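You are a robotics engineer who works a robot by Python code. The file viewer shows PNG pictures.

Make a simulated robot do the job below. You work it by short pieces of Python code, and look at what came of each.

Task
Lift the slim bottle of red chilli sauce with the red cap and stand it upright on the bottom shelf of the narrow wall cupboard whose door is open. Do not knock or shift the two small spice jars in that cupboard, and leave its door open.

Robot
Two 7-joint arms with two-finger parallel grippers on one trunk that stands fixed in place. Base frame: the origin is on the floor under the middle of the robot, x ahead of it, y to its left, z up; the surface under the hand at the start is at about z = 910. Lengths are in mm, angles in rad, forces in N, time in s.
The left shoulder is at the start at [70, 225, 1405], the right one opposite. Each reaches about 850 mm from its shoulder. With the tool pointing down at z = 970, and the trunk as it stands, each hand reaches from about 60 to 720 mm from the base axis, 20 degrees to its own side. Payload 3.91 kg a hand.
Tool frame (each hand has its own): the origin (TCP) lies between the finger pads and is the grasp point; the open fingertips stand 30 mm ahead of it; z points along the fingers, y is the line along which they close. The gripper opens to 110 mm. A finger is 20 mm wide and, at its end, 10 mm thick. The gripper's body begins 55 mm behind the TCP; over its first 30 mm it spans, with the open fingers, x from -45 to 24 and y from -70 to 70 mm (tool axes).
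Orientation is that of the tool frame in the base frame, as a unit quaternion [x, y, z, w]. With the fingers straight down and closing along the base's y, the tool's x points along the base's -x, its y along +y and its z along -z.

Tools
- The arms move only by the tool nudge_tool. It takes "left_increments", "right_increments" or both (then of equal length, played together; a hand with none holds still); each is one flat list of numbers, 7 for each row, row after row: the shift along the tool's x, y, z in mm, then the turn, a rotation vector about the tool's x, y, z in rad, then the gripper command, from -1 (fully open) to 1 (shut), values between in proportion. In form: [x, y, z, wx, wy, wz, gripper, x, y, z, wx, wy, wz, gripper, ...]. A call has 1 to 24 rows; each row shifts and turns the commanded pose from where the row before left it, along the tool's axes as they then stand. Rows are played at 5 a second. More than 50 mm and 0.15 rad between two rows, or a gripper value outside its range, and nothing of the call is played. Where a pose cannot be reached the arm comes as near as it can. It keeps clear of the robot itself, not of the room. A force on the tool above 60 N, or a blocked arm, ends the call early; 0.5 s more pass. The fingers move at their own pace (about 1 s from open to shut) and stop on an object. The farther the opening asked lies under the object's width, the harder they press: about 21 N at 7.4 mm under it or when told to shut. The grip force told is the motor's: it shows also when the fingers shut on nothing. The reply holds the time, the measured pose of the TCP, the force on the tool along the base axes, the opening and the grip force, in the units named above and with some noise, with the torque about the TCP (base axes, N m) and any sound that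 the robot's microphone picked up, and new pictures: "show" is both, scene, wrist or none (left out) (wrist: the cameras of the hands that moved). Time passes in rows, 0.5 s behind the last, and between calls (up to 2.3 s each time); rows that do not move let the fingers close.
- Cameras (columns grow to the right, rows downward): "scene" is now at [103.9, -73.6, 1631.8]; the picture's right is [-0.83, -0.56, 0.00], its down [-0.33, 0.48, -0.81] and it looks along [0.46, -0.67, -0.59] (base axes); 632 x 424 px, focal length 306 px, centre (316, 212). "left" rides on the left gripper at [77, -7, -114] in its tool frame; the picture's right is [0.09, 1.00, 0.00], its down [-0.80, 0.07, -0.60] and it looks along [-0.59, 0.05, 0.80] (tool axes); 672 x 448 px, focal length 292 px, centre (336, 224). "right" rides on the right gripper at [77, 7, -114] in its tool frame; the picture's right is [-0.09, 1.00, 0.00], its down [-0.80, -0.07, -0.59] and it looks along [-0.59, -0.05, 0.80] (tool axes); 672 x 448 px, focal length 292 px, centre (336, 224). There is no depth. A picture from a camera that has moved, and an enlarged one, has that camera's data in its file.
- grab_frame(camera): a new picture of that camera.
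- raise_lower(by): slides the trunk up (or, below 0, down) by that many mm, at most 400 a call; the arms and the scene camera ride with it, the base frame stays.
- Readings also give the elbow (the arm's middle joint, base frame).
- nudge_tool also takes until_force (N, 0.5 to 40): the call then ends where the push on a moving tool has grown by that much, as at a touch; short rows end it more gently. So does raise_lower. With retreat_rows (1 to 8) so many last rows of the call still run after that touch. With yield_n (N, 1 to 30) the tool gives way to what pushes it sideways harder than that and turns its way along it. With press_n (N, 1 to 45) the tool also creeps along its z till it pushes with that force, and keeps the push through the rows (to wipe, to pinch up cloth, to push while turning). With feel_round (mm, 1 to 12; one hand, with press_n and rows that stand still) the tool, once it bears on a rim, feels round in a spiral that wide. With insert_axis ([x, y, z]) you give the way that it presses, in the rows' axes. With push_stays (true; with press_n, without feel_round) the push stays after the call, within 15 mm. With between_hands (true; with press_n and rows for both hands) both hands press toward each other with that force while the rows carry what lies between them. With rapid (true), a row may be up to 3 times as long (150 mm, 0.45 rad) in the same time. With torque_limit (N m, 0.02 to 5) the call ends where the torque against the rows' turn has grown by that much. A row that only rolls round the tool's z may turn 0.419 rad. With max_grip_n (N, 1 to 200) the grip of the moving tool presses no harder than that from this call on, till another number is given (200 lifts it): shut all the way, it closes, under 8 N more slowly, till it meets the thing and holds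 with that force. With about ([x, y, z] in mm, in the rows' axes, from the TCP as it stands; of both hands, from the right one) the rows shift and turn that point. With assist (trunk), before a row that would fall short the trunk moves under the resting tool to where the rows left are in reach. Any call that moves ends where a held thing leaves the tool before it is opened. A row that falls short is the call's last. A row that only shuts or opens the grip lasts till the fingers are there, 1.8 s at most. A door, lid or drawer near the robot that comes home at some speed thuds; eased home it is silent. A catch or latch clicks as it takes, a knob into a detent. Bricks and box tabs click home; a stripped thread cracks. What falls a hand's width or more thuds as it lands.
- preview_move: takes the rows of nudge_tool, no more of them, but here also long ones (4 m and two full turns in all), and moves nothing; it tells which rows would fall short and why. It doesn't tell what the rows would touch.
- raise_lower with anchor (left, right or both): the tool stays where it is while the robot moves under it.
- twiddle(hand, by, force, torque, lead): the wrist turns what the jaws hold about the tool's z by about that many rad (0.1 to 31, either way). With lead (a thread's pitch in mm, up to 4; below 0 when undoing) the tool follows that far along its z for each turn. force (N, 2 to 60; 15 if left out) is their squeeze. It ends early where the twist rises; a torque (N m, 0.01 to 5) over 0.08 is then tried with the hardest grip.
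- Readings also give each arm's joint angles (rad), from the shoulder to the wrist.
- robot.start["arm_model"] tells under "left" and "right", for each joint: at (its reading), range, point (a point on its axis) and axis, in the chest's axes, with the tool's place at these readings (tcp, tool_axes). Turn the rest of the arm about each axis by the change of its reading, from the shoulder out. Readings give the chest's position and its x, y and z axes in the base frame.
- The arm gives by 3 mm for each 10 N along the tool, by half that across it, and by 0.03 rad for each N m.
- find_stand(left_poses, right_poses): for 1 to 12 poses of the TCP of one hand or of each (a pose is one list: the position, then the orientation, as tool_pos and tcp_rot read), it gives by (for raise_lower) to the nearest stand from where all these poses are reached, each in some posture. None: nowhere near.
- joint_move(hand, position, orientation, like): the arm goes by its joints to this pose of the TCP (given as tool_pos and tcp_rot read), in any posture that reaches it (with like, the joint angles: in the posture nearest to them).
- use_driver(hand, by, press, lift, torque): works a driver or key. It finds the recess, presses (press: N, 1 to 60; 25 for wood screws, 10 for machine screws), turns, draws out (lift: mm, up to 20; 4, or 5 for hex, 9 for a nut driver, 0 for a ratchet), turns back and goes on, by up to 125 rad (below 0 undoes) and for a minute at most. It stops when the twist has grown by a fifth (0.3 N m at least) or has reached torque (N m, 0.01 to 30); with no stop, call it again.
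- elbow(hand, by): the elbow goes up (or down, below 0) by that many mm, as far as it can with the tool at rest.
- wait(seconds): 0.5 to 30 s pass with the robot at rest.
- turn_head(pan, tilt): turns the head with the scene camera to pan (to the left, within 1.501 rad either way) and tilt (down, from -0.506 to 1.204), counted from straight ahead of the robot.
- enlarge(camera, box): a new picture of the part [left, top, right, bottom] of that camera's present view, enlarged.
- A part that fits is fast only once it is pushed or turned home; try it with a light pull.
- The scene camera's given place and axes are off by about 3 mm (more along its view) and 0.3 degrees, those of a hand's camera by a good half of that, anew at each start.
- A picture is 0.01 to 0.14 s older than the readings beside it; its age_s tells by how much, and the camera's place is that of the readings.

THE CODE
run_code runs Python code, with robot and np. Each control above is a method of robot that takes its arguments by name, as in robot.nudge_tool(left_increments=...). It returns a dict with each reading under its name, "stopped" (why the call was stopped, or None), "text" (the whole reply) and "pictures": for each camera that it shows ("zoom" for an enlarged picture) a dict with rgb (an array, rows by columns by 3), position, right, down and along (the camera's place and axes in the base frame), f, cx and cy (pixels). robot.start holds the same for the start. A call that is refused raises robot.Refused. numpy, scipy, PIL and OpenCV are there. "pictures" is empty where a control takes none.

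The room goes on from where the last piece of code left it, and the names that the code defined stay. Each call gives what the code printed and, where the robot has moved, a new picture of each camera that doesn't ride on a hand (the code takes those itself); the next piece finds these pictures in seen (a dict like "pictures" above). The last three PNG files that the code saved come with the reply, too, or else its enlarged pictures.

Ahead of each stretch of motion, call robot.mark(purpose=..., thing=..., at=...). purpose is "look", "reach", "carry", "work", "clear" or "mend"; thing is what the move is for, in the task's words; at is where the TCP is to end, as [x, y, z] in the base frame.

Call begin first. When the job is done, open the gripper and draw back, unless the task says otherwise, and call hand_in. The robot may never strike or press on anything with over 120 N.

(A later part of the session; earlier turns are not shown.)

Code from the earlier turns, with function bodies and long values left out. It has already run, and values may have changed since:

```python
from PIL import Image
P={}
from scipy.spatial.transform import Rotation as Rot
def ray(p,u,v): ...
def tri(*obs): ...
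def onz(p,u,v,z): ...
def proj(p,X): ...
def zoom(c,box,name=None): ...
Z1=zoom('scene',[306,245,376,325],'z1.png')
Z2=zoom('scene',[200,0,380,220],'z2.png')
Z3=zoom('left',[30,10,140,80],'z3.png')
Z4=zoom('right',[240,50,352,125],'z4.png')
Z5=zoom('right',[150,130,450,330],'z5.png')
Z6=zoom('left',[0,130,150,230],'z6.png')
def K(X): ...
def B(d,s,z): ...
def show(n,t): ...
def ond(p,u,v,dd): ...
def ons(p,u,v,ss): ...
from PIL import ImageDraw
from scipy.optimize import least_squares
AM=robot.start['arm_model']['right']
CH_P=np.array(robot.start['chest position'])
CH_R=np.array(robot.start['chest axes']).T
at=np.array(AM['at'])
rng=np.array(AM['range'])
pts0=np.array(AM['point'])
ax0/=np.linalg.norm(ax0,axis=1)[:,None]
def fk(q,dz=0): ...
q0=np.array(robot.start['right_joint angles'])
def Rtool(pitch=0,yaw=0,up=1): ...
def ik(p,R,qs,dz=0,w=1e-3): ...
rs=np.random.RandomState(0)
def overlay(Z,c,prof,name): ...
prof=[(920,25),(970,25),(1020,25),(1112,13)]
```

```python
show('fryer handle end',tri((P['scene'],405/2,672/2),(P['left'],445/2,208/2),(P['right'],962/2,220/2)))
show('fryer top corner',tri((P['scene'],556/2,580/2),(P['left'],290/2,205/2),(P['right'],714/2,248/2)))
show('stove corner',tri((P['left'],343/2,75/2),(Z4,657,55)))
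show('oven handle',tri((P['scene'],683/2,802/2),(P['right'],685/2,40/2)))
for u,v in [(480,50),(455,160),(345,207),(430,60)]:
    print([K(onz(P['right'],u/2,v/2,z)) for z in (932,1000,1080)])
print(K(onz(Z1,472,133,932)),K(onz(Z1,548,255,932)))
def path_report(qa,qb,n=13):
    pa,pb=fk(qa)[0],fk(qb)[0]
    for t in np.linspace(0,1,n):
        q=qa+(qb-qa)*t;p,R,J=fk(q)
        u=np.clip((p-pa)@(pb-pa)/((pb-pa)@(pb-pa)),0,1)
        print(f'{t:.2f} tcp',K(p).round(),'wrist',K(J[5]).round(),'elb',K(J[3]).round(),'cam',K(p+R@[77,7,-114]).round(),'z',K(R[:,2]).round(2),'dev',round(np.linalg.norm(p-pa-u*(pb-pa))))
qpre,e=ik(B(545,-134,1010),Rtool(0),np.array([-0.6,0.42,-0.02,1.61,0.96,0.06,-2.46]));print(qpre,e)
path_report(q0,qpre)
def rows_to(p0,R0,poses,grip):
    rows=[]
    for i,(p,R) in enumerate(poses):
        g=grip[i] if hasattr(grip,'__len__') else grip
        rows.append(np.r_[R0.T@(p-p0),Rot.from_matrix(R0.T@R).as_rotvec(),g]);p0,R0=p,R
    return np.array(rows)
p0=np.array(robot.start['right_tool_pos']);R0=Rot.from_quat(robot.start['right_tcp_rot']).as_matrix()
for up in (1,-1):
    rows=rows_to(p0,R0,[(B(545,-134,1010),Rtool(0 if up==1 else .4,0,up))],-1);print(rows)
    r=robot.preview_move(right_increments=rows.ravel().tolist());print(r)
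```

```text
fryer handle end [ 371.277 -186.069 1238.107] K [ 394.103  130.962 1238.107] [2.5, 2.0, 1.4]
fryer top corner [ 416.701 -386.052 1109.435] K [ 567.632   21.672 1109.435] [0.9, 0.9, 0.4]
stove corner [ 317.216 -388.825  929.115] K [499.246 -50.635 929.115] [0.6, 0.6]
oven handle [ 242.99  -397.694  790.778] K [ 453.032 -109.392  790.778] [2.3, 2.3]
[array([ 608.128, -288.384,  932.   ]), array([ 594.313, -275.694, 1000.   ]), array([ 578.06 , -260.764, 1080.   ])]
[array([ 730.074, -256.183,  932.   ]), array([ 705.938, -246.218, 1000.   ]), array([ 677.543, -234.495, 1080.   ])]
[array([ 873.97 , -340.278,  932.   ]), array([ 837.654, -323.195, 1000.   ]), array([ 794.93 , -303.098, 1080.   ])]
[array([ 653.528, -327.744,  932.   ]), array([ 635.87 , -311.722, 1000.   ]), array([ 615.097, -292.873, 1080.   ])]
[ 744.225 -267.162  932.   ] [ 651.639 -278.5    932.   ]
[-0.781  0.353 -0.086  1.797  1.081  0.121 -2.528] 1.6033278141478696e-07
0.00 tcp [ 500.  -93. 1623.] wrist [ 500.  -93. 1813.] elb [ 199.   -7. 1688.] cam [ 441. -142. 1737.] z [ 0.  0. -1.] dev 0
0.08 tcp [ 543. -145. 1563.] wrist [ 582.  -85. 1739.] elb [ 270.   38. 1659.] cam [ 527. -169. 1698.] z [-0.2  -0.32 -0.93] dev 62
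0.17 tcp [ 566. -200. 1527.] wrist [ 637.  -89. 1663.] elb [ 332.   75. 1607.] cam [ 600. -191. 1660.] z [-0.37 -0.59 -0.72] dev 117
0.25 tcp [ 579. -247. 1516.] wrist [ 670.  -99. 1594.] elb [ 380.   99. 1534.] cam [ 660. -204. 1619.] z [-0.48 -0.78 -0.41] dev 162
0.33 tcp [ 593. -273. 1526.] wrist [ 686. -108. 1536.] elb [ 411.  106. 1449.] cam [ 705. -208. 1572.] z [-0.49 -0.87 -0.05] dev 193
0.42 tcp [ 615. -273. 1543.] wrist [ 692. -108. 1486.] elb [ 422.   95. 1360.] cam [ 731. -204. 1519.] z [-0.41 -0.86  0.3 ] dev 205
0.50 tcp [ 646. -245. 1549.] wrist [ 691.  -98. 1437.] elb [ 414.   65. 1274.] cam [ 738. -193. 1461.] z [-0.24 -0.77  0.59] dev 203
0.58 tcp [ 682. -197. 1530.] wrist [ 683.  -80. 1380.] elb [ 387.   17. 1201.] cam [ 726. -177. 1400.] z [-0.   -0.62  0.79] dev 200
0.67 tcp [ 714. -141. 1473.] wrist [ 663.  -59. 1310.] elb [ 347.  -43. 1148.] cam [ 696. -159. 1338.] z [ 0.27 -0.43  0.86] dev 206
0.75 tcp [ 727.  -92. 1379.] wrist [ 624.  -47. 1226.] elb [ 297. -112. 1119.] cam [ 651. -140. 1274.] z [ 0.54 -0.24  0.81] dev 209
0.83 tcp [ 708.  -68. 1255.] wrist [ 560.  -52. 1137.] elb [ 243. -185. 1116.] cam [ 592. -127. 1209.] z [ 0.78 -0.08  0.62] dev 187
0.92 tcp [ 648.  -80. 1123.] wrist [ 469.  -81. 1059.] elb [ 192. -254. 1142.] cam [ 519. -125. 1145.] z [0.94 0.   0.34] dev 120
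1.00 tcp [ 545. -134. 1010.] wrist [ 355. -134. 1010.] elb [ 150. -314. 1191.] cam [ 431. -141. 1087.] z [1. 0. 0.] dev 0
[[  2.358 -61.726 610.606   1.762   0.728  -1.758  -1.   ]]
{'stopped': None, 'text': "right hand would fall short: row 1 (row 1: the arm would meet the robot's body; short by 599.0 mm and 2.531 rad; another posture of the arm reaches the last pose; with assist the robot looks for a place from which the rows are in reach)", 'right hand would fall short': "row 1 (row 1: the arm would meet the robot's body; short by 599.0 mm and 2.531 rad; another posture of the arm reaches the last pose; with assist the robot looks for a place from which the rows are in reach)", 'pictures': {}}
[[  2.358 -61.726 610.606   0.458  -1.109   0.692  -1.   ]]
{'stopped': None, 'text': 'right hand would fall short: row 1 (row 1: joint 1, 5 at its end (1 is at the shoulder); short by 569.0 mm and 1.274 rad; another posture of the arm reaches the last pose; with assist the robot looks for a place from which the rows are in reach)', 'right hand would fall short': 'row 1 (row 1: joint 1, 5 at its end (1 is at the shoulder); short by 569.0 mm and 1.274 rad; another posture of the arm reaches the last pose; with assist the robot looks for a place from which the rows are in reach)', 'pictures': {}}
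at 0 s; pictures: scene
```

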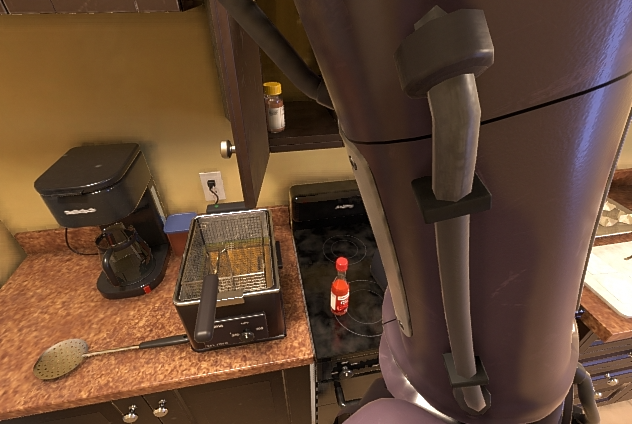

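```python
from scipy.optimize import minimize
import time
MK=np.array([[1,-1,0],[1,1,0],[0,0,2**.5]])/2**.5
TCP0=np.array(AM['tcp']);TA0=np.array(AM['tool_axes']).T
def fkv(Q,dz=0):
    Q=np.atleast_2d(Q);n=len(Q);R=np.tile(np.eye(3),(n,1,1));t=np.zeros((n,3));J=[]
    for i in range(7):
        J.append(R@pts0[i]+t)
        a=ax0[i];W=np.array([[0,-a[2],a[1]],[a[2],0,-a[0]],[-a[1],a[0],0]]);th=(Q[:,i]-at[i])[:,None,None]
        Ri=np.eye(3)+np.sin(th)*W+(1-np.cos(th))*(W@W)
        t=np.einsum('nij,nj->ni',R,pts0[i]-Ri@pts0[i])+t;R=R@Ri
    o=CH_P+[0,0,dz]
    return (R@TCP0+t)@CH_R.T+o,CH_R@R@TA0,np.stack(J,1)@CH_R.T+o
TP=np.array([[0,0,-140],[0,0,-100],[-10,50,-80],[-10,-50,-80],[0,62,15],[0,-62,15],[0,65,-25],[0,-65,-25],[77,7,-114]]);TR=[50,50,38,38,18,18,20,20,32]
def spheres(Q):
    p,R,J=fkv(Q);C=[];r=[]
    for t in (.5,.75,1):C.append(J[:,1]*(1-t)+J[:,3]*t);r.append(62)
    for t in (.2,.4,.6,.8,1):C.append(J[:,3]*(1-t)+J[:,4]*t);r.append(55)
    C.append(J[:,5]);r.append(50)
    for x,rr in zip(TP,TR):C.append(p+R@x);r.append(rr)
    return np.stack(C,1),np.array(r),p,R
def dbox(X,lo,hi):
    e=np.maximum(np.array(lo)-X,X-np.array(hi));return np.linalg.norm(np.maximum(e,0),axis=-1)+np.minimum(e.max(-1),0)
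def dseg(X,a,b):
    a=np.array(a,float);b=np.array(b,float);u=np.clip((X-a)@(b-a)/((b-a)@(b-a)),0,1);return np.linalg.norm(X-a-u[...,None]*(b-a),axis=-1)
def clear(Q):
    C,r,p,R=spheres(Q);X=C@MK.T;o={}
    o['door']=np.hypot(dseg(X[...,:2],(556,52),(748,16)),np.maximum(1335-X[...,2],0))-10-r
    o['cup']=dbox(X,(748,-177,1347),(1100,600,2300))-r
    o['hood']=dbox(X,(600,-900,1680),(1100,-177,2300))-r
    o['counter']=dbox(X,(495,-1500,0),(1100,900,932))-r
    o['fryer']=dbox(X,(560,5,900),(950,270,1115))-r
    o['fhandle']=dseg(X,(394,131,1238),(570,135,1150))-18-r
    s={}
    s['lhand']=dseg(C,(308,-6,1620),(308,-6,1800))-75-r
    s['trunk']=(dseg(C,(10,0,600),(10,0,1400))-135-r)[:,1:]
    s['head']=(np.linalg.norm(C-[50,0,1640],axis=-1)-105-r)
    return o,s,p,R
def seg_eval(qa,qb,n=25):
    Q=qa+(qb-qa)*np.linspace(0,1,n)[:,None];o,s,p,R=clear(Q)
    dev=dseg(p,p[0],p[-1]).max();sink=min(p[0,2],p[-1,2])-p[:,2].min()
    L=np.linalg.norm(np.diff(p,axis=0),axis=1).sum()
    A=np.arccos(np.clip((np.einsum('nij,nij->n',R[1:],R[:-1])-1)/2,-1,1)).sum()
    return {k:v.min() for k,v in o.items()},{k:v.min() for k,v in s.items()},dev,sink,L,A,p[-1],R[-1]
print(seg_eval(q0,q0+1e-4)[:2]);print(seg_eval(q0,qpre)[:6])
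print('right counter',K(onz(P['scene'],1205/2,660/2,915)),K(onz(P['scene'],1260/2,648/2,915)))
PG=B(555,-134,1010);RG=Rtool(0)
def cost(q):
    o,s,dev,sink,L,A,p,R=seg_eval(q0,q)
    ang=np.linalg.norm(Rot.from_matrix(R@RG.T).as_rotvec())
    c=L+np.linalg.norm(p-PG)+100*(A+ang)+60*ang+30*np.linalg.norm(q-qpre)
    c+=sum(20*max(0,55-v) for v in o.values())+sum(20*max(0,(5 if k=='head' else 20)-v) for k,v in s.items())+20*max(0,dev-180)+20*max(0,sink-30)
    return c
res=[];t0=time.time()
lo=rng[:,0]+.12;hi=rng[:,1]-.12;hi2=hi.copy();hi2[0]=0.5;hi2[6]=-1.3
for k in range(10):
    x0=np.clip(qpre+rs.randn(7)*.5,lo,hi2)
    s=minimize(cost,x0,method='SLSQP',bounds=list(zip(lo,hi2)),options=dict(maxiter=80))
    res.append((s.fun,s.x))
    if time.time()-t0>40:break
res.sort(key=lambda a:a[0])
for c,q in res[:5]:
    e=seg_eval(q0,q);print(round(c),q,{k:round(v) for k,v in {**e[0],**e[1]}.items()},np.round(e[2:6],1),K(e[6]))
path_report(q0,res[0][1])
```

```text
({'door': np.float64(57.72063215596825), 'cup': np.float64(167.4135444002053), 'hood': np.float64(42.24786412860145), 'counter': np.float64(618.4826740421605), 'fryer': np.float64(488.3468013240908), 'fhandle': np.float64(329.7808999619507)}, {'lhand': np.float64(85.24908931144182), 'trunk': np.float64(97.09525633778503), 'head': np.float64(8.5494881251511)})
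({'door': np.float64(-17.697272157155282), 'cup': np.float64(-55.83211598782316), 'hood': np.float64(-12.005045115989105), 'counter': np.float64(36.323709780160215), 'fryer': np.float64(-0.5939900329506074), 'fhandle': np.float64(-1.7402825529338912)}, {'lhand': np.float64(38.10317897467243), 'trunk': np.float64(88.70642400306076), 'head': np.float64(8.5494881251511)}, np.float64(208.95525307147574), np.float64(0.0), np.float64(1007.568121120434), np.float64(6.59360471413436))
right counter [ 446.121 -801.971  915.   ] [ 447.698 -890.646  915.   ]
3424 [ 0.29   0.453  0.565  2.332  1.346  1.887 -1.3  ] {'door': 26, 'cup': 57, 'hood': 8, 'counter': 194, 'fryer': 109, 'fhandle': 53, 'lhand': 52, 'trunk': 97, 'head': 9} [180.   30.  523.6   2.7] [ 303.991 -102.426 1477.184]
3483 [ 0.418  0.431  0.506  2.178  1.346  1.887 -1.3  ] {'door': 23, 'cup': 55, 'hood': 5, 'counter': 195, 'fryer': 109, 'fhandle': 55, 'lhand': 53, 'trunk': 97, 'head': 9} [178.1  30.  498.2   2.8] [ 347.18   -94.025 1494.316]
3533 [ 0.432  0.425  0.487  2.329  1.342  1.887 -1.306] {'door': 28, 'cup': 65, 'hood': 0, 'counter': 196, 'fryer': 109, 'fhandle': 55, 'lhand': 53, 'trunk': 97, 'head': 9} [177.9  25.2 512.8   2.7] [ 298.59  -100.947 1485.288]
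3718 [-0.58   0.666 -0.008  2.393  1.346  1.887 -1.665] {'door': 22, 'cup': 55, 'hood': 8, 'counter': 192, 'fryer': 110, 'fhandle': 48, 'lhand': 51, 'trunk': 68, 'head': 9} [186.2   0.  650.5   2.7] [ 275.237  -41.997 1372.992]
3732 [-0.871  0.794 -0.22   2.393  1.346  1.887 -2.133] {'door': 19, 'cup': 55, 'hood': 4, 'counter': 194, 'fryer': 111, 'fhandle': 54, 'lhand': 53, 'trunk': 32, 'head': 9} [183.7   0.  726.7   2.9] [ 244.939  -46.734 1336.057]
0.00 tcp [ 500.  -93. 1623.] wrist [ 500.  -93. 1813.] elb [ 199.   -7. 1688.] cam [ 441. -142. 1737.] z [ 0.  0. -1.] dev 0
0.08 tcp [ 519. -123. 1558.] wrist [ 572. -101. 1739.] elb [ 256.   21. 1672.] cam [ 506. -170. 1687.] z [-0.28 -0.11 -0.95] dev 70
0.17 tcp [ 517. -158. 1504.] wrist [ 618. -122. 1661.] elb [ 309.   46. 1642.] cam [ 553. -203. 1630.] z [-0.53 -0.19 -0.83] dev 123
0.25 tcp [ 499. -194. 1468.] wrist [ 639. -153. 1590.] elb [ 356.   65. 1599.] cam [ 575. -240. 1573.] z [-0.73 -0.21 -0.64] dev 158
0.33 tcp [ 472. -225. 1450.] wrist [ 638. -189. 1534.] elb [ 396.   77. 1547.] cam [ 575. -277. 1525.] z [-0.88 -0.19 -0.44] dev 176
0.42 tcp [ 440. -246. 1449.] wrist [ 622. -223. 1497.] elb [ 426.   79. 1487.] cam [ 555. -308. 1490.] z [-0.96 -0.12 -0.25] dev 180
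0.50 tcp [ 408. -253. 1460.] wrist [ 597. -249. 1478.] elb [ 446.   72. 1424.] cam [ 524. -328. 1472.] z [-1.   -0.02 -0.09] dev 172
0.58 tcp [ 381. -246. 1478.] wrist [ 571. -262. 1475.] elb [ 455.   55. 1362.] cam [ 489. -332. 1466.] z [-1.    0.08  0.02] dev 153
0.67 tcp [ 360. -226. 1495.] wrist [ 547. -259. 1479.] elb [ 453.   28. 1302.] cam [ 457. -319. 1467.] z [-0.98  0.18  0.08] dev 127
0.75 tcp [ 344. -196. 1505.] wrist [ 527. -243. 1484.] elb [ 443.   -7. 1250.] cam [ 433. -293. 1466.] z [-0.96  0.25  0.11] dev 95
0.83 tcp [ 331. -162. 1506.] wrist [ 512. -215. 1483.] elb [ 425.  -49. 1207.] cam [ 416. -259. 1457.] z [-0.95  0.28  0.12] dev 61
0.92 tcp [ 319. -129. 1496.] wrist [ 499. -182. 1471.] elb [ 401.  -96. 1176.] cam [ 403. -221. 1438.] z [-0.95  0.28  0.13] dev 28
1.00 tcp [ 304. -102. 1477.] wrist [ 486. -149. 1447.] elb [ 373. -146. 1157.] cam [ 390. -186. 1409.] z [-0.96  0.25  0.16] dev 0
at 0 s; pictures: none, as the robot has not moved
```

```python
PG=B(548,-134,1015);RG=Rtool(0)
need=dict(door=50,cup=70,hood=25,counter=30,fryer=45,fhandle=50,lhand=30,trunk=25,head=5)
def segcost(qa,qb):
    o,s,dev,sink,L,A,p,R=seg_eval(qa,qb,15)
    c=L+100*A+60*np.abs(qb-qa).max()+20*np.linalg.norm(qb-qa)
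    c+=sum(max(0,need[k]-v)**2 for k,v in {**o,**s}.items())+max(0,dev-160)**2+max(0,sink-10)**2
    return c,p,R
def cost2(x):
    c1,_,_=segcost(q0,x[:7]);c2,p,R=segcost(x[:7],x[7:])
    return (c1+c2+np.sum((p-PG)**2)+np.sum((Rot.from_matrix(R@RG.T).as_rotvec()*300)**2))/100
res=[];t0=time.time()
lo=rng[:,0]+.08;hi=rng[:,1]-.08
while time.time()-t0<45:
    x0=np.r_[np.clip((qpre+q0)/2+rs.randn(7)*.6,lo,hi),qpre]
    s=minimize(cost2,x0,method='SLSQP',bounds=list(zip(np.r_[lo,lo],np.r_[hi,hi])),options=dict(maxiter=100,ftol=1e-4))
    res.append((s.fun,s.x))
res.sort(key=lambda a:a[0]);print(len(res))
for c,x in res[:6]:
    print(round(c,2),x[:7],x[7:])
x=res[0][1]
for a,b in [(q0,x[:7]),(x[:7],x[7:])]:
    e=seg_eval(a,b);print({k:round(v) for k,v in {**e[0],**e[1]}.items()},np.round(e[2:6],1));path_report(a,b,8)
```

```text
29
29.46 [ 0.882  0.215  0.966  2.356  1.386 -0.41  -0.428] [-0.751 -0.106  0.312  1.887  0.512  0.318 -2.813]
29.95 [ 0.696  0.247  0.848  2.379  1.386 -0.281 -1.007] [-0.75  -0.11   0.313  1.887  0.508  0.32  -2.817]
29.98 [ 0.696  0.248  0.851  2.378  1.386 -0.283 -0.86 ] [-0.747 -0.111  0.317  1.884  0.504  0.321 -2.817]
30.53 [ 0.4    0.331  0.537  2.344  1.386  1.927 -1.214] [-0.752 -0.111  0.315  1.887  0.505  0.327 -2.816]
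30.65 [ 0.401  0.326  0.535  2.352  1.386  1.927 -1.189] [-0.751 -0.114  0.318  1.887  0.502  0.328 -2.818]
30.85 [ 0.302  0.376  0.494  2.363  1.386  1.927 -1.211] [-0.752 -0.105  0.309  1.885  0.514  0.325 -2.813]
{'door': 35, 'cup': 64, 'hood': 10, 'counter': 244, 'fryer': 114, 'fhandle': 37, 'lhand': 48, 'trunk': 97, 'head': 9} [ 61.3  13.4 512.7   3.2]
0.00 tcp [ 500.  -93. 1623.] wrist [ 500.  -93. 1813.] elb [ 199.   -7. 1688.] cam [ 441. -142. 1737.] z [ 0.  0. -1.] dev 0
0.14 tcp [ 550. -184. 1535.] wrist [ 593. -104. 1702.] elb [ 272.   32. 1663.] cam [ 544. -196. 1672.] z [-0.22 -0.42 -0.88] dev 43
0.29 tcp [ 575. -272. 1465.] wrist [ 632. -140. 1589.] elb [ 337.   63. 1614.] cam [ 619. -247. 1593.] z [-0.3  -0.7  -0.65] dev 61
0.43 tcp [ 574. -346. 1408.] wrist [ 624. -188. 1500.] elb [ 390.   83. 1546.] cam [ 651. -292. 1509.] z [-0.26 -0.83 -0.49] dev 54
0.57 tcp [ 551. -400. 1368.] wrist [ 585. -232. 1449.] elb [ 426.   86. 1466.] cam [ 640. -325. 1441.] z [-0.18 -0.89 -0.42] dev 29
0.71 tcp [ 523. -428. 1351.] wrist [ 535. -256. 1432.] elb [ 445.   73. 1382.] cam [ 607. -333. 1405.] z [-0.06 -0.9  -0.43] dev 36
0.86 tcp [ 511. -426. 1352.] wrist [ 489. -256. 1433.] elb [ 444.   42. 1300.] cam [ 574. -311. 1394.] z [ 0.11 -0.9  -0.43] dev 36
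1.00 tcp [ 523. -394. 1363.] wrist [ 454. -233. 1436.] elb [ 428.   -4. 1230.] cam [ 549. -262. 1391.] z [ 0.36 -0.85 -0.38] dev 0
{'door': 79, 'cup': 67, 'hood': 203, 'counter': 42, 'fryer': 53, 'fhandle': 56, 'lhand': 280, 'trunk': 24, 'head': 250} [162.8   0.  603.8   4.5]
0.00 tcp [ 523. -394. 1363.] wrist [ 454. -233. 1436.] elb [ 428.   -4. 1230.] cam [ 549. -262. 1391.] z [ 0.36 -0.85 -0.38] dev 0
0.14 tcp [ 555. -379. 1389.] wrist [ 489. -203. 1421.] elb [ 387.  -25. 1180.] cam [ 556. -247. 1348.] z [ 0.34 -0.92 -0.17] dev 44
0.29 tcp [ 595. -343. 1396.] wrist [ 519. -169. 1383.] elb [ 337.  -53. 1141.] cam [ 551. -244. 1311.] z [ 0.4  -0.91  0.07] dev 94
0.43 tcp [ 635. -292. 1372.] wrist [ 535. -138. 1324.] elb [ 282.  -87. 1115.] cam [ 543. -239. 1284.] z [ 0.53 -0.81  0.25] dev 139
0.57 tcp [ 661. -236. 1314.] wrist [ 530. -115. 1248.] elb [ 223. -125. 1106.] cam [ 536. -223. 1258.] z [ 0.69 -0.64  0.35] dev 162
0.71 tcp [ 660. -186. 1226.] wrist [ 499. -106. 1164.] elb [ 164. -162. 1113.] cam [ 523. -197. 1219.] z [ 0.85 -0.42  0.33] dev 150
0.86 tcp [ 623. -151. 1121.] wrist [ 441. -113. 1083.] elb [ 107. -197. 1136.] cam [ 493. -166. 1162.] z [ 0.96 -0.2   0.2 ] dev 96
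1.00 tcp [ 547. -135. 1017.] wrist [ 357. -135. 1016.] elb [  55. -227. 1174.] cam [ 433. -142. 1094.] z [ 1. -0.  0.] dev 0
at 0 s; pictures: none, as the robot has not moved
```

```python
Z7=zoom('right',[0,320,150,420],'z7.png')
Z8=zoom('scene',[520,120,632,300],'z8.png')
Z9=zoom('scene',[245,70,355,160],'z9.png')
for d in (650,700,750,800,900,1000,1080):print(ond(P['right'],12,362,d))
```

```text
[ 650.    -170.206 1661.973]
[ 700.    -177.947 1644.072]
[ 750.    -185.689 1626.17 ]
[ 800.    -193.43  1608.269]
[ 900.    -208.913 1572.466]
[1000.    -224.396 1536.664]
[1080.    -236.783 1508.022]
at 0 s; pictures: z7.png, z8.png, z9.png
```

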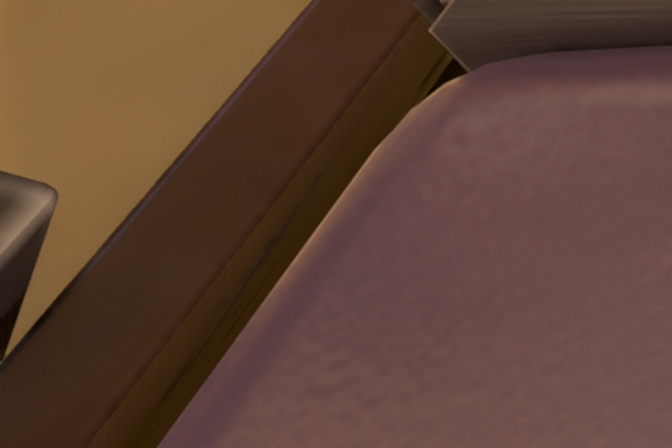

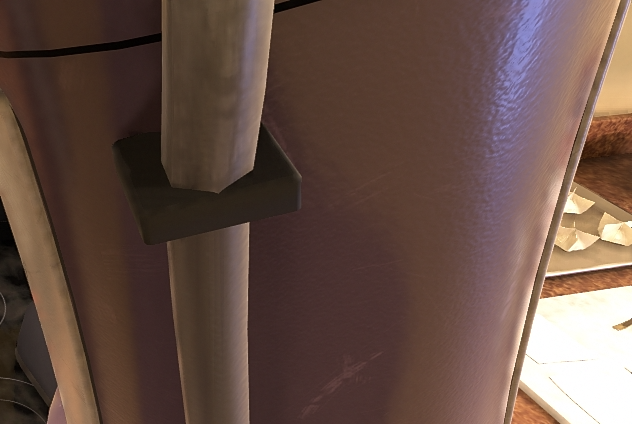

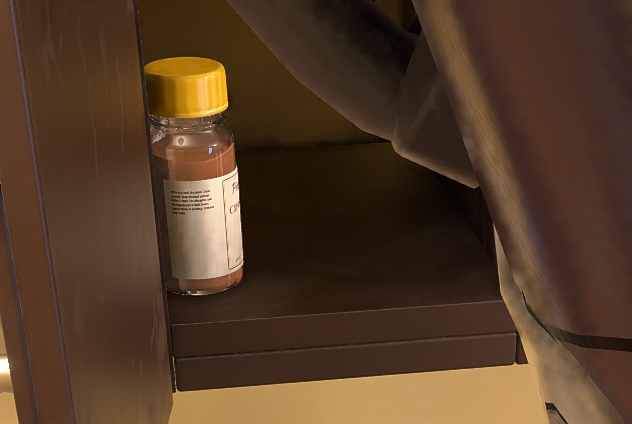

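```python
def clear(Q):
    C,r,p,R=spheres(Q);X=C@MK.T;o={}
    o['door']=np.hypot(dseg(X[...,:2],(565,50),(748,16)),np.maximum(1335-X[...,2],0))-10-r
    o['cup']=dbox(X,(748,-177,1347),(1100,600,2300))-r
    o['hood']=np.minimum(dbox(X,(700,-900,1500),(1100,-177,2300)),dbox(X,(600,-900,1590),(1100,-350,2300)))-r
    o['counter']=dbox(X,(495,-1500,0),(1100,900,932))-r
    o['pan']=dbox(X,(575,-560,900),(850,-255,1110))-r
    o['fryer']=dbox(X,(560,5,900),(950,270,1115))-r
    o['fhandle']=dseg(X,(400,131,1236),(570,135,1150))-16-r
    s={}
    s['lhand']=dseg(C,(308,-6,1620),(308,-6,1800))-75-r
    s['trunk']=(dseg(C,(10,0,600),(10,0,1400))-135-r)[:,1:]
    s['head']=(np.linalg.norm(C-[50,0,1640],axis=-1)-105-r)
    return o,s,p,R
need=dict(door=50,cup=70,hood=45,counter=25,pan=30,fryer=45,fhandle=50,lhand=40,trunk=40,head=5)
def cost3(x):
    Q=[q0,x[:7],x[7:14],x[14:21],x[21:28]];c=0
    for i in range(4):
        ci,p,R=segcost(Q[i],Q[i+1]);c+=ci
    RG=Rtool(0,x[28]);PG=B(622,-134,1015)-75*RG[:,2]
    return (c+np.sum((p-PG)**2)+np.sum((Rot.from_matrix(R@RG.T).as_rotvec()*300)**2))/100
res3=[];t0=time.time()
lo=rng[:,0]+.15;hi=rng[:,1]-.15
for k in range(8):
    qv=np.clip(np.array([0.7,0.25,0.85,2.3,1.3,-0.3,-1.0])+rs.randn(7)*.25*(k>0),lo,hi)
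    x0=np.r_[qv,qv*2/3+qpre/3,qv/3+qpre*2/3,qpre,0.1]
    s=minimize(cost3,x0,method='SLSQP',bounds=list(zip(np.r_[np.tile(lo,4),0],np.r_[np.tile(hi,4),.3])),options=dict(maxiter=120,ftol=1e-4))
    res3.append((s.fun,s.x))
    if time.time()-t0>45:break
res3.sort(key=lambda a:a[0])
for c,x in res3: print(round(c,2),x[:7],x[21:])
x=res3[0][1];Q=[q0,x[:7],x[7:14],x[14:21],x[21:28]]
for i in range(4):
    e=seg_eval(Q[i],Q[i+1]);print({k:round(v) for k,v in {**e[0],**e[1]}.items()},np.round(e[2:6],1),Q[i+1]);path_report(Q[i],Q[i+1],9 if i==0 else 3)
```

```text
code7:26: RuntimeWarning: invalid value encountered in divide
  a=np.array(a,float);b=np.array(b,float);u=np.clip((X-a)@(b-a)/((b-a)@(b-a)),0,1);return np.linalg.norm(X-a-u[...,None]*(b-a),axis=-1)
20.57 [ 1.971 -0.153  1.18   1.801  0.718  1.79  -0.336] [-0.796  0.033  0.216  1.869  0.646  0.29  -2.713  0.031]
23.62 [ 1.02   0.213  0.698  2.363  1.316  0.551 -1.899] [-0.795  0.284 -0.015  1.83   0.993  0.153 -2.575  0.   ]
23.72 [ 1.022  0.212  0.714  2.363  1.316  0.316 -1.899] [-0.795  0.262  0.003  1.833  0.969  0.165 -2.586  0.   ]
30.47 [ 0.463  0.299  0.463  2.363  1.316 -0.247 -1.834] [-0.791  0.117  0.124  1.857  0.796  0.236 -2.67   0.   ]
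55.02 [ 0.716 -0.251 -0.563  2.363  1.316  1.676 -0.222] [-0.932  0.294  0.169  1.823  0.692  0.342 -2.478  0.238]
{'door': 52, 'cup': 90, 'hood': 45, 'counter': 510, 'pan': 353, 'fryer': 379, 'fhandle': 204, 'lhand': 38, 'trunk': 97, 'head': 9} [ 47.    2.5 224.1   2.4] [ 1.971 -0.153  1.18   1.801  0.718  1.79  -0.336]
0.00 tcp [ 500.  -93. 1623.] wrist [ 500.  -93. 1813.] elb [ 199.   -7. 1688.] cam [ 441. -142. 1737.] z [ 0.  0. -1.] dev 0
0.12 tcp [ 509. -122. 1594.] wrist [ 539. -102. 1781.] elb [ 227.   10. 1680.] cam [ 483. -172. 1720.] z [-0.16 -0.11 -0.98] dev 24
0.25 tcp [ 511. -151. 1570.] wrist [ 569. -113. 1747.] elb [ 254.   27. 1669.] cam [ 522. -198. 1699.] z [-0.3  -0.2  -0.93] dev 39
0.38 tcp [ 507. -178. 1552.] wrist [ 590. -125. 1714.] elb [ 280.   44. 1653.] cam [ 555. -220. 1674.] z [-0.44 -0.28 -0.86] dev 46
0.50 tcp [ 498. -202. 1539.] wrist [ 603. -138. 1684.] elb [ 305.   59. 1634.] cam [ 579. -236. 1645.] z [-0.55 -0.34 -0.77] dev 46
0.62 tcp [ 486. -222. 1531.] wrist [ 608. -149. 1657.] elb [ 327.   72. 1612.] cam [ 593. -247. 1613.] z [-0.64 -0.38 -0.67] dev 41
0.75 tcp [ 471. -236. 1527.] wrist [ 606. -158. 1635.] elb [ 348.   84. 1587.] cam [ 596. -252. 1582.] z [-0.71 -0.41 -0.57] dev 30
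0.88 tcp [ 454. -245. 1527.] wrist [ 600. -164. 1617.] elb [ 366.   94. 1560.] cam [ 589. -250. 1552.] z [-0.77 -0.43 -0.47] dev 16
1.00 tcp [ 437. -247. 1529.] wrist [ 591. -164. 1603.] elb [ 381.  101. 1529.] cam [ 574. -240. 1527.] z [-0.81 -0.44 -0.39] dev 0
{'door': 44, 'cup': 107, 'hood': 60, 'counter': 283, 'pan': 278, 'fryer': 133, 'fhandle': 48, 'lhand': 78, 'trunk': 151, 'head': 147} [24.3 10.5 95.7  0.6] [ 1.037  0.24   0.483  2.162  1.316  1.126 -1.125]
0.00 tcp [ 437. -247. 1529.] wrist [ 591. -164. 1603.] elb [ 381.  101. 1529.] cam [ 574. -240. 1527.] z [-0.81 -0.44 -0.39] dev 0
0.50 tcp [ 389. -281. 1520.] wrist [ 546. -185. 1566.] elb [ 439.   81. 1399.] cam [ 521. -256. 1488.] z [-0.83 -0.51 -0.24] dev 24
1.00 tcp [ 367. -265. 1532.] wrist [ 504. -134. 1544.] elb [ 447.   15. 1274.] cam [ 479. -211. 1472.] z [-0.72 -0.69 -0.06] dev 0
{'door': 50, 'cup': 180, 'hood': 145, 'counter': 197, 'pan': 184, 'fryer': 114, 'fhandle': 49, 'lhand': 254, 'trunk': 58, 'head': 260} [ 15.8   0.  134.5   1.8] [-0.352  0.098  0.538  2.363  1.117  0.811 -2.191]
0.00 tcp [ 367. -265. 1532.] wrist [ 504. -134. 1544.] elb [ 447.   15. 1274.] cam [ 479. -211. 1472.] z [-0.72 -0.69 -0.06] dev 0
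0.50 tcp [ 422. -236. 1501.] wrist [ 512. -105. 1396.] elb [ 332.  -72. 1135.] cam [ 449. -191. 1374.] z [-0.47 -0.68  0.55] dev 16
1.00 tcp [ 457. -222. 1450.] wrist [ 455. -143. 1277.] elb [ 175. -200. 1121.] cam [ 385. -204. 1334.] z [ 0.02 -0.41  0.91] dev 0
{'door': 125, 'cup': 151, 'hood': 176, 'counter': 40, 'pan': 34, 'fryer': 58, 'fhandle': 153, 'lhand': 363, 'trunk': 54, 'head': 258} [ 86.3   0.  495.    1.7] [-0.796  0.033  0.216  1.869  0.646  0.29  -2.713]
0.00 tcp [ 457. -222. 1450.] wrist [ 455. -143. 1277.] elb [ 175. -200. 1121.] cam [ 385. -204. 1334.] z [ 0.02 -0.41  0.91] dev 0
0.50 tcp [ 579. -163. 1276.] wrist [ 444. -127. 1147.] elb [ 123. -234. 1145.] cam [ 445. -171. 1246.] z [ 0.71 -0.19  0.68] dev 86
1.00 tcp [ 547. -136. 1015.] wrist [ 357. -142. 1015.] elb [  76. -263. 1182.] cam [ 433. -147. 1092.] z [1.   0.03 0.  ] dev 0
at 0 s; pictures: none, as the robot has not moved
```

```python
import warnings;warnings.simplefilter('ignore')
need=dict(door=45,cup=65,hood=40,counter=25,pan=30,fryer=45,fhandle=45,lhand=35,trunk=40,head=5)
def segcost(qa,qb,n=15):
    Q=qa+(qb-qa)*np.linspace(0,1,n)[:,None];o,s,p,R=clear(Q)
    L=np.linalg.norm(np.diff(p,axis=0),axis=1).sum()
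    A=np.linalg.norm(R[1:]-R[:-1],axis=(1,2)).sum()/2**.5
    zk=R[:,:,2]@MK.T
    c=L+150*A+60*np.linalg.norm(qb-qa)
    c+=sum(np.sum(np.maximum(0,need[k]-v)**2)*.5 for k,v in {**o,**s}.items())
    c+=3000*np.sum(np.maximum(0,-.35-zk[:,0])**2+np.maximum(0,zk[:,2]-.15)**2)
    return c,p[-1],R[-1]
def cost3(x):
    Q=[q0,x[:7],x[7:14],x[14:21],x[21:28]];c=0
    for i in range(4):
        ci,p,R=segcost(Q[i],Q[i+1],17 if i==0 else 5);c+=ci+(i>0)*15*np.sum((Q[i+1]-Q[i])**2)
    RG=Rtool(0,x[28]);PG=B(622,-134,1015)-75*RG[:,2]
    return (c+np.sum((p-PG)**2)+np.sum((Rot.from_matrix(R@RG.T).as_rotvec()*300)**2))/100
res3=[];t0=time.time()
lo=rng[:,0]+.1;hi=rng[:,1]-.1;H=np.r_[np.tile(hi,4),.3];H[0]=0.9
for k in range(8):
    qv=np.clip(np.array([0.85,0.22,0.95,2.3,1.3,-0.4,-.8])+rs.randn(7)*.2*(k>0),lo,hi)
    x0=np.r_[qv,qv*2/3+qpre/3,qv/3+qpre*2/3,qpre,0.]
    s=minimize(cost3,x0,method='SLSQP',bounds=list(zip(np.r_[np.tile(lo,4),-.2],H)),options=dict(maxiter=150,ftol=1e-4))
    res3.append((s.fun,s.x))
    if time.time()-t0>40:break
res3.sort(key=lambda a:a[0])
for c,x in res3: print(round(c,2),x[:7],x[21:])
x=res3[0][1];Q=[q0,x[:7],x[7:14],x[14:21],x[21:28]]
for i in range(4):
    e=seg_eval(Q[i],Q[i+1]);print({k:round(v) for k,v in {**e[0],**e[1]}.items()},np.round(e[2:6],1),Q[i+1]);path_report(Q[i],Q[i+1],9 if i==0 else 3)
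```

```text
27.14 [ 0.9    0.227  0.673  2.413  1.366 -0.128 -1.739] [-0.669  0.194 -0.058  1.807  1.111  0.097 -2.689 -0.162]
27.15 [ 0.9    0.227  0.672  2.413  1.366 -0.128 -1.746] [-0.67   0.193 -0.056  1.808  1.108  0.099 -2.689 -0.161]
27.17 [ 0.9    0.227  0.675  2.413  1.366 -0.129 -1.728] [-0.665  0.22  -0.082  1.801  1.142  0.08  -2.677 -0.164]
27.18 [ 0.9    0.227  0.673  2.413  1.366 -0.128 -1.741] [-0.665  0.214 -0.077  1.803  1.136  0.084 -2.68  -0.164]
27.25 [ 0.9    0.228  0.669  2.413  1.366 -0.127 -1.762] [-0.687  0.123  0.014  1.827  1.007  0.148 -2.72  -0.145]
{'door': 45, 'cup': 81, 'hood': 34, 'counter': 251, 'pan': 257, 'fryer': 116, 'fhandle': 41, 'lhand': 50, 'trunk': 97, 'head': 9} [ 69.1  20.3 494.6   4.2] [ 0.9    0.227  0.673  2.413  1.366 -0.128 -1.739]
0.00 tcp [ 500.  -93. 1623.] wrist [ 500.  -93. 1813.] elb [ 199.   -7. 1688.] cam [ 441. -142. 1737.] z [ 0.  0. -1.] dev 0
0.12 tcp [ 536. -179. 1548.] wrist [ 578. -114. 1721.] elb [ 263.   26. 1668.] cam [ 533. -205. 1683.] z [-0.22 -0.34 -0.91] dev 40
0.25 tcp [ 545. -262. 1493.] wrist [ 614. -151. 1631.] elb [ 321.   54. 1630.] cam [ 602. -258. 1619.] z [-0.36 -0.58 -0.73] dev 51
0.38 tcp [ 534. -334. 1458.] wrist [ 611. -194. 1560.] elb [ 371.   74. 1577.] cam [ 633. -300. 1546.] z [-0.41 -0.74 -0.54] dev 38
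0.50 tcp [ 510. -388. 1439.] wrist [ 583. -231. 1518.] elb [ 410.   84. 1513.] cam [ 624. -325. 1483.] z [-0.38 -0.83 -0.41] dev 33
0.62 tcp [ 484. -418. 1437.] wrist [ 543. -249. 1501.] elb [ 436.   82. 1441.] cam [ 588. -328. 1442.] z [-0.31 -0.89 -0.34] dev 61
0.75 tcp [ 468. -423. 1444.] wrist [ 503. -245. 1499.] elb [ 448.   67. 1369.] cam [ 543. -310. 1422.] z [-0.19 -0.94 -0.29] dev 69
0.88 tcp [ 473. -404. 1453.] wrist [ 471. -220. 1499.] elb [ 446.   39. 1299.] cam [ 502. -276. 1412.] z [ 0.01 -0.97 -0.24] dev 49
1.00 tcp [ 498. -362. 1456.] wrist [ 446. -182. 1488.] elb [ 431.   -0. 1238.] cam [ 468. -240. 1399.] z [ 0.28 -0.95 -0.17] dev 0
{'door': 93, 'cup': 163, 'hood': 117, 'counter': 202, 'pan': 178, 'fryer': 114, 'fhandle': 55, 'lhand': 273, 'trunk': 67, 'head': 269} [ 18.5   0.  130.8   1. ] [ 0.168  0.03   0.541  2.413  1.366 -0.076 -1.993]
0.00 tcp [ 498. -362. 1456.] wrist [ 446. -182. 1488.] elb [ 431.   -0. 1238.] cam [ 468. -240. 1399.] z [ 0.28 -0.95 -0.17] dev 0
0.50 tcp [ 530. -320. 1424.] wrist [ 467. -141. 1428.] elb [ 360.  -30. 1159.] cam [ 462. -221. 1355.] z [ 0.33 -0.94 -0.02] dev 18
1.00 tcp [ 541. -292. 1364.] wrist [ 464. -119. 1351.] elb [ 269.  -77. 1113.] cam [ 440. -216. 1309.] z [ 0.41 -0.91  0.07] dev 0
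{'door': 95, 'cup': 152, 'hood': 163, 'counter': 201, 'pan': 52, 'fryer': 131, 'fhandle': 85, 'lhand': 309, 'trunk': 40, 'head': 276} [ 21.   0. 167.   1.] [-0.4    0.035  0.206  2.274  1.366 -0.035 -2.291]
0.00 tcp [ 541. -292. 1364.] wrist [ 464. -119. 1351.] elb [ 269.  -77. 1113.] cam [ 440. -216. 1309.] z [ 0.41 -0.91  0.07] dev 0
0.50 tcp [ 567. -244. 1313.] wrist [ 459.  -90. 1283.] elb [ 209. -134. 1106.] cam [ 441. -197. 1282.] z [ 0.57 -0.81  0.15] dev 21
1.00 tcp [ 562. -207. 1231.] wrist [ 425.  -77. 1204.] elb [ 148. -191. 1122.] cam [ 427. -180. 1241.] z [ 0.72 -0.68  0.14] dev 0
{'door': 145, 'cup': 154, 'hood': 223, 'counter': 38, 'pan': 26, 'fryer': 42, 'fhandle': 95, 'lhand': 374, 'trunk': 40, 'head': 275} [ 29.5   0.  241.5   1.2] [-0.669  0.194 -0.058  1.807  1.111  0.097 -2.689]
0.00 tcp [ 562. -207. 1231.] wrist [ 425.  -77. 1204.] elb [ 148. -191. 1122.] cam [ 427. -180. 1241.] z [ 0.72 -0.68  0.14] dev 0
0.50 tcp [ 579. -151. 1138.] wrist [ 410.  -69. 1111.] elb [ 138. -232. 1139.] cam [ 449. -139. 1183.] z [ 0.89 -0.43  0.14] dev 29
1.00 tcp [ 548. -122. 1016.] wrist [ 360.  -92. 1015.] elb [ 130. -269. 1162.] cam [ 434. -111. 1093.] z [ 0.99 -0.16  0.  ] dev 0
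at 0 s; pictures: none, as the robot has not moved
```

```python
qp,e=ik(B(548,-134,1015),Rtool(0),np.array([-0.78,0.15,0.1,1.85,0.8,0.2,-2.65]));print(qp)
for qv in ([0.882,0.215,0.966,2.356,1.36,-0.41,-1.2],[0.8,0.24,0.8,2.39,1.35,-0.25,-1.5],[0.7,0.26,0.75,2.39,1.35,-0.25,-1.6],[0.6,0.29,0.7,2.4,1.35,-0.2,-1.7],[0.85,0.235,0.85,2.38,1.35,-0.3,-1.5]):
    qv=np.array(qv);print(qv)
    for a,b in [(q0,qv),(qv,qp)]:
        e=seg_eval(a,b,50);print('  ',{k:round(v) for k,v in {**e[0],**e[1]}.items()},np.round(e[2:6],1),K(e[6]).round(),K(e[7][:,2]))
```

```text
[-0.79   0.141  0.105  1.85   0.822  0.225 -2.655]
[ 0.882  0.215  0.966  2.356  1.36  -0.41  -1.2  ]
   {'door': 36, 'cup': 64, 'hood': 3, 'counter': 244, 'pan': 182, 'fryer': 114, 'fhandle': 38, 'lhand': 48, 'trunk': 97, 'head': 9} [ 61.   14.8 512.    3.9] [ 523. -397. 1369.] [ 0.366 -0.858 -0.362]
   {'door': 67, 'cup': 51, 'hood': 74, 'counter': 40, 'pan': 36, 'fryer': 42, 'fhandle': 58, 'lhand': 280, 'trunk': 69, 'head': 266} [179.    0.  638.7   3.8] [ 548. -134. 1015.] [1. 0. 0.]
[ 0.8   0.24  0.8   2.39  1.35 -0.25 -1.5 ]
   {'door': 39, 'cup': 70, 'hood': 18, 'counter': 231, 'pan': 229, 'fryer': 111, 'fhandle': 39, 'lhand': 48, 'trunk': 97, 'head': 9} [ 57.5  18.8 505.4   4.1] [ 508. -383. 1427.] [ 0.292 -0.938 -0.186]
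   {'door': 56, 'cup': 56, 'hood': 63, 'counter': 40, 'pan': 42, 'fryer': 34, 'fhandle': 72, 'lhand': 289, 'trunk': 70, 'head': 266} [181.2   0.  660.1   3.3] [ 548. -134. 1015.] [1. 0. 0.]
[ 0.7   0.26  0.75  2.39  1.35 -0.25 -1.6 ]
   {'door': 38, 'cup': 68, 'hood': 18, 'counter': 216, 'pan': 225, 'fryer': 111, 'fhandle': 37, 'lhand': 48, 'trunk': 97, 'head': 9} [ 69.2  22.  514.7   4.2] [ 515. -373. 1443.] [ 0.307 -0.947 -0.092]
   {'door': 59, 'cup': 57, 'hood': 63, 'counter': 40, 'pan': 42, 'fryer': 35, 'fhandle': 93, 'lhand': 301, 'trunk': 71, 'head': 266} [170.8   0.  645.5   3.1] [ 548. -134. 1015.] [1. 0. 0.]
[ 0.6   0.29  0.7   2.4   1.35 -0.2  -1.7 ]
   {'door': 37, 'cup': 67, 'hood': 20, 'counter': 204, 'pan': 211, 'fryer': 111, 'fhandle': 38, 'lhand': 48, 'trunk': 97, 'head': 9} [ 78.8  31.3 530.2   4.3] [ 510. -364. 1462.] [ 0.275 -0.961  0.014]
   {'door': 62, 'cup': 61, 'hood': 64, 'counter': 40, 'pan': 42, 'fryer': 34, 'fhandle': 106, 'lhand': 297, 'trunk': 73, 'head': 266} [166.6   0.  646.3   2.9] [ 548. -134. 1015.] [1. 0. 0.]
[ 0.85   0.235  0.85   2.38   1.35  -0.3   -1.5  ]
   {'door': 39, 'cup': 69, 'hood': 13, 'counter': 239, 'pan': 218, 'fryer': 112, 'fhandle': 41, 'lhand': 49, 'trunk': 97, 'head': 9} [ 56.4  18.3 505.6   4.1] [ 512. -389. 1412.] [ 0.318 -0.915 -0.246]
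   {'door': 58, 'cup': 52, 'hood': 61, 'counter': 40, 'pan': 42, 'fryer': 36, 'fhandle': 65, 'lhand': 284, 'trunk': 70, 'head': 266} [183.1   0.  659.6   3.4] [ 548. -134. 1015.] [1. 0. 0.]
at 0 s; pictures: none, as the robot has not moved
```

```python
qv=np.array([0.85,0.235,0.70,2.40,1.355,-0.15,-1.72])
e=seg_eval(q0,qv,50);print({k:round(v) for k,v in {**e[0],**e[1]}.items()},np.round(e[2:6],1))
pv,Rv,_=fk(qv)
robot.mark(purpose='reach',thing='slim bottle of red chilli sauce',at=B(622,-134,1003).round().tolist())
r=robot.joint_move(hand='right',position=pv.tolist(),orientation=Rot.from_matrix(Rv).as_quat().tolist(),like=qv.tolist())
print(r['text']);print(pv,K(r['right_elbow']))
def pose(r): return np.array(r['right_tool_pos']),Rot.from_quat(r['right_tcp_rot']).as_matrix()
last=r
```

```text
{'door': 43, 'cup': 77, 'hood': 28, 'counter': 241, 'pan': 248, 'fryer': 113, 'fhandle': 40, 'lhand': 49, 'trunk': 97, 'head': 9} [ 67.3  20.2 497.3   4.2]
Traceback (most recent call last):
  File "code13", line 6, in <module>
    r=robot.joint_move(hand='right',position=pv.tolist(),orientation=Rot.from_matrix(Rv).as_quat().tolist(),like=qv.tolist())
Refused: it found no way there; nothing moved
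at 0 s; pictures: scene
```

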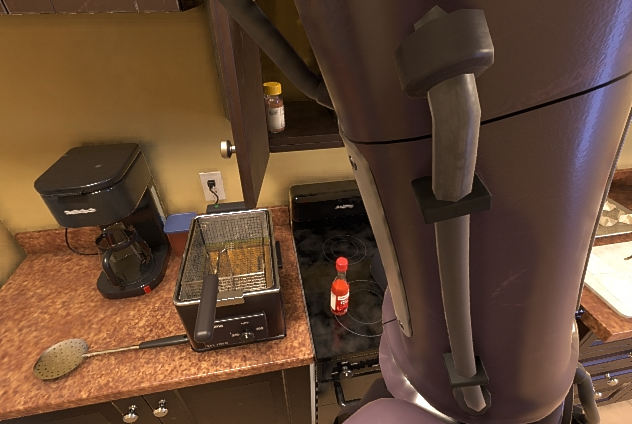

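```python
def jposes(Qs,ns):
    out=[]
    for a,b,n in zip(Qs[:-1],Qs[1:],ns):
        for t in np.linspace(0,1,n+1)[1:]:
            p,R,_=fk(a+(b-a)*t);out.append((p,R))
    return out
def prev(poses,p=None,R=None):
    p=p0 if p is None else p;R=R0 if R is None else R
    return robot.preview_move(right_increments=rows_to(p,R,poses,-1).ravel().tolist())['text']
print(robot.find_stand(right_poses=[pv.tolist()+Rot.from_matrix(Rv).as_quat().tolist()])['text'])
print(prev(jposes([q0,qv],[20])))
x=res3[0][1];Q=[q0,x[:7],x[7:14],x[14:21],x[21:28]]
print(prev(jposes(Q,[12,4,4,4])))
print(prev(jposes([q0,np.array([0.882,0.215,0.966,2.356,1.386,-0.41,-0.428]),qp],[12,12])))
print(robot.find_stand(right_poses=[B(*k).tolist()+Rot.from_matrix(Rtool(0)).as_quat().tolist() for k in [(548,-134,1015),(622,-134,1003),(680,-100,1470),(795,-97,1450)]])['text'])
```

```text
by: 0.0
every row is in reach
right hand would fall short: row 15 (row 15: the arm would meet the robot's body; short by 15.0 mm and 0.105 rad; another posture of the arm reaches the last pose; with assist the robot looks for a place from which the rows are in reach)
right hand would fall short: row 17, 21, 22, 23, 24 (row 17: the arm would meet the robot's body; short by 32.0 mm and 0.297 rad; another posture of the arm reaches the last pose; with assist the robot looks for a place from which the rows are in reach)
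by: 0.0
at 0 s; pictures: scene
```

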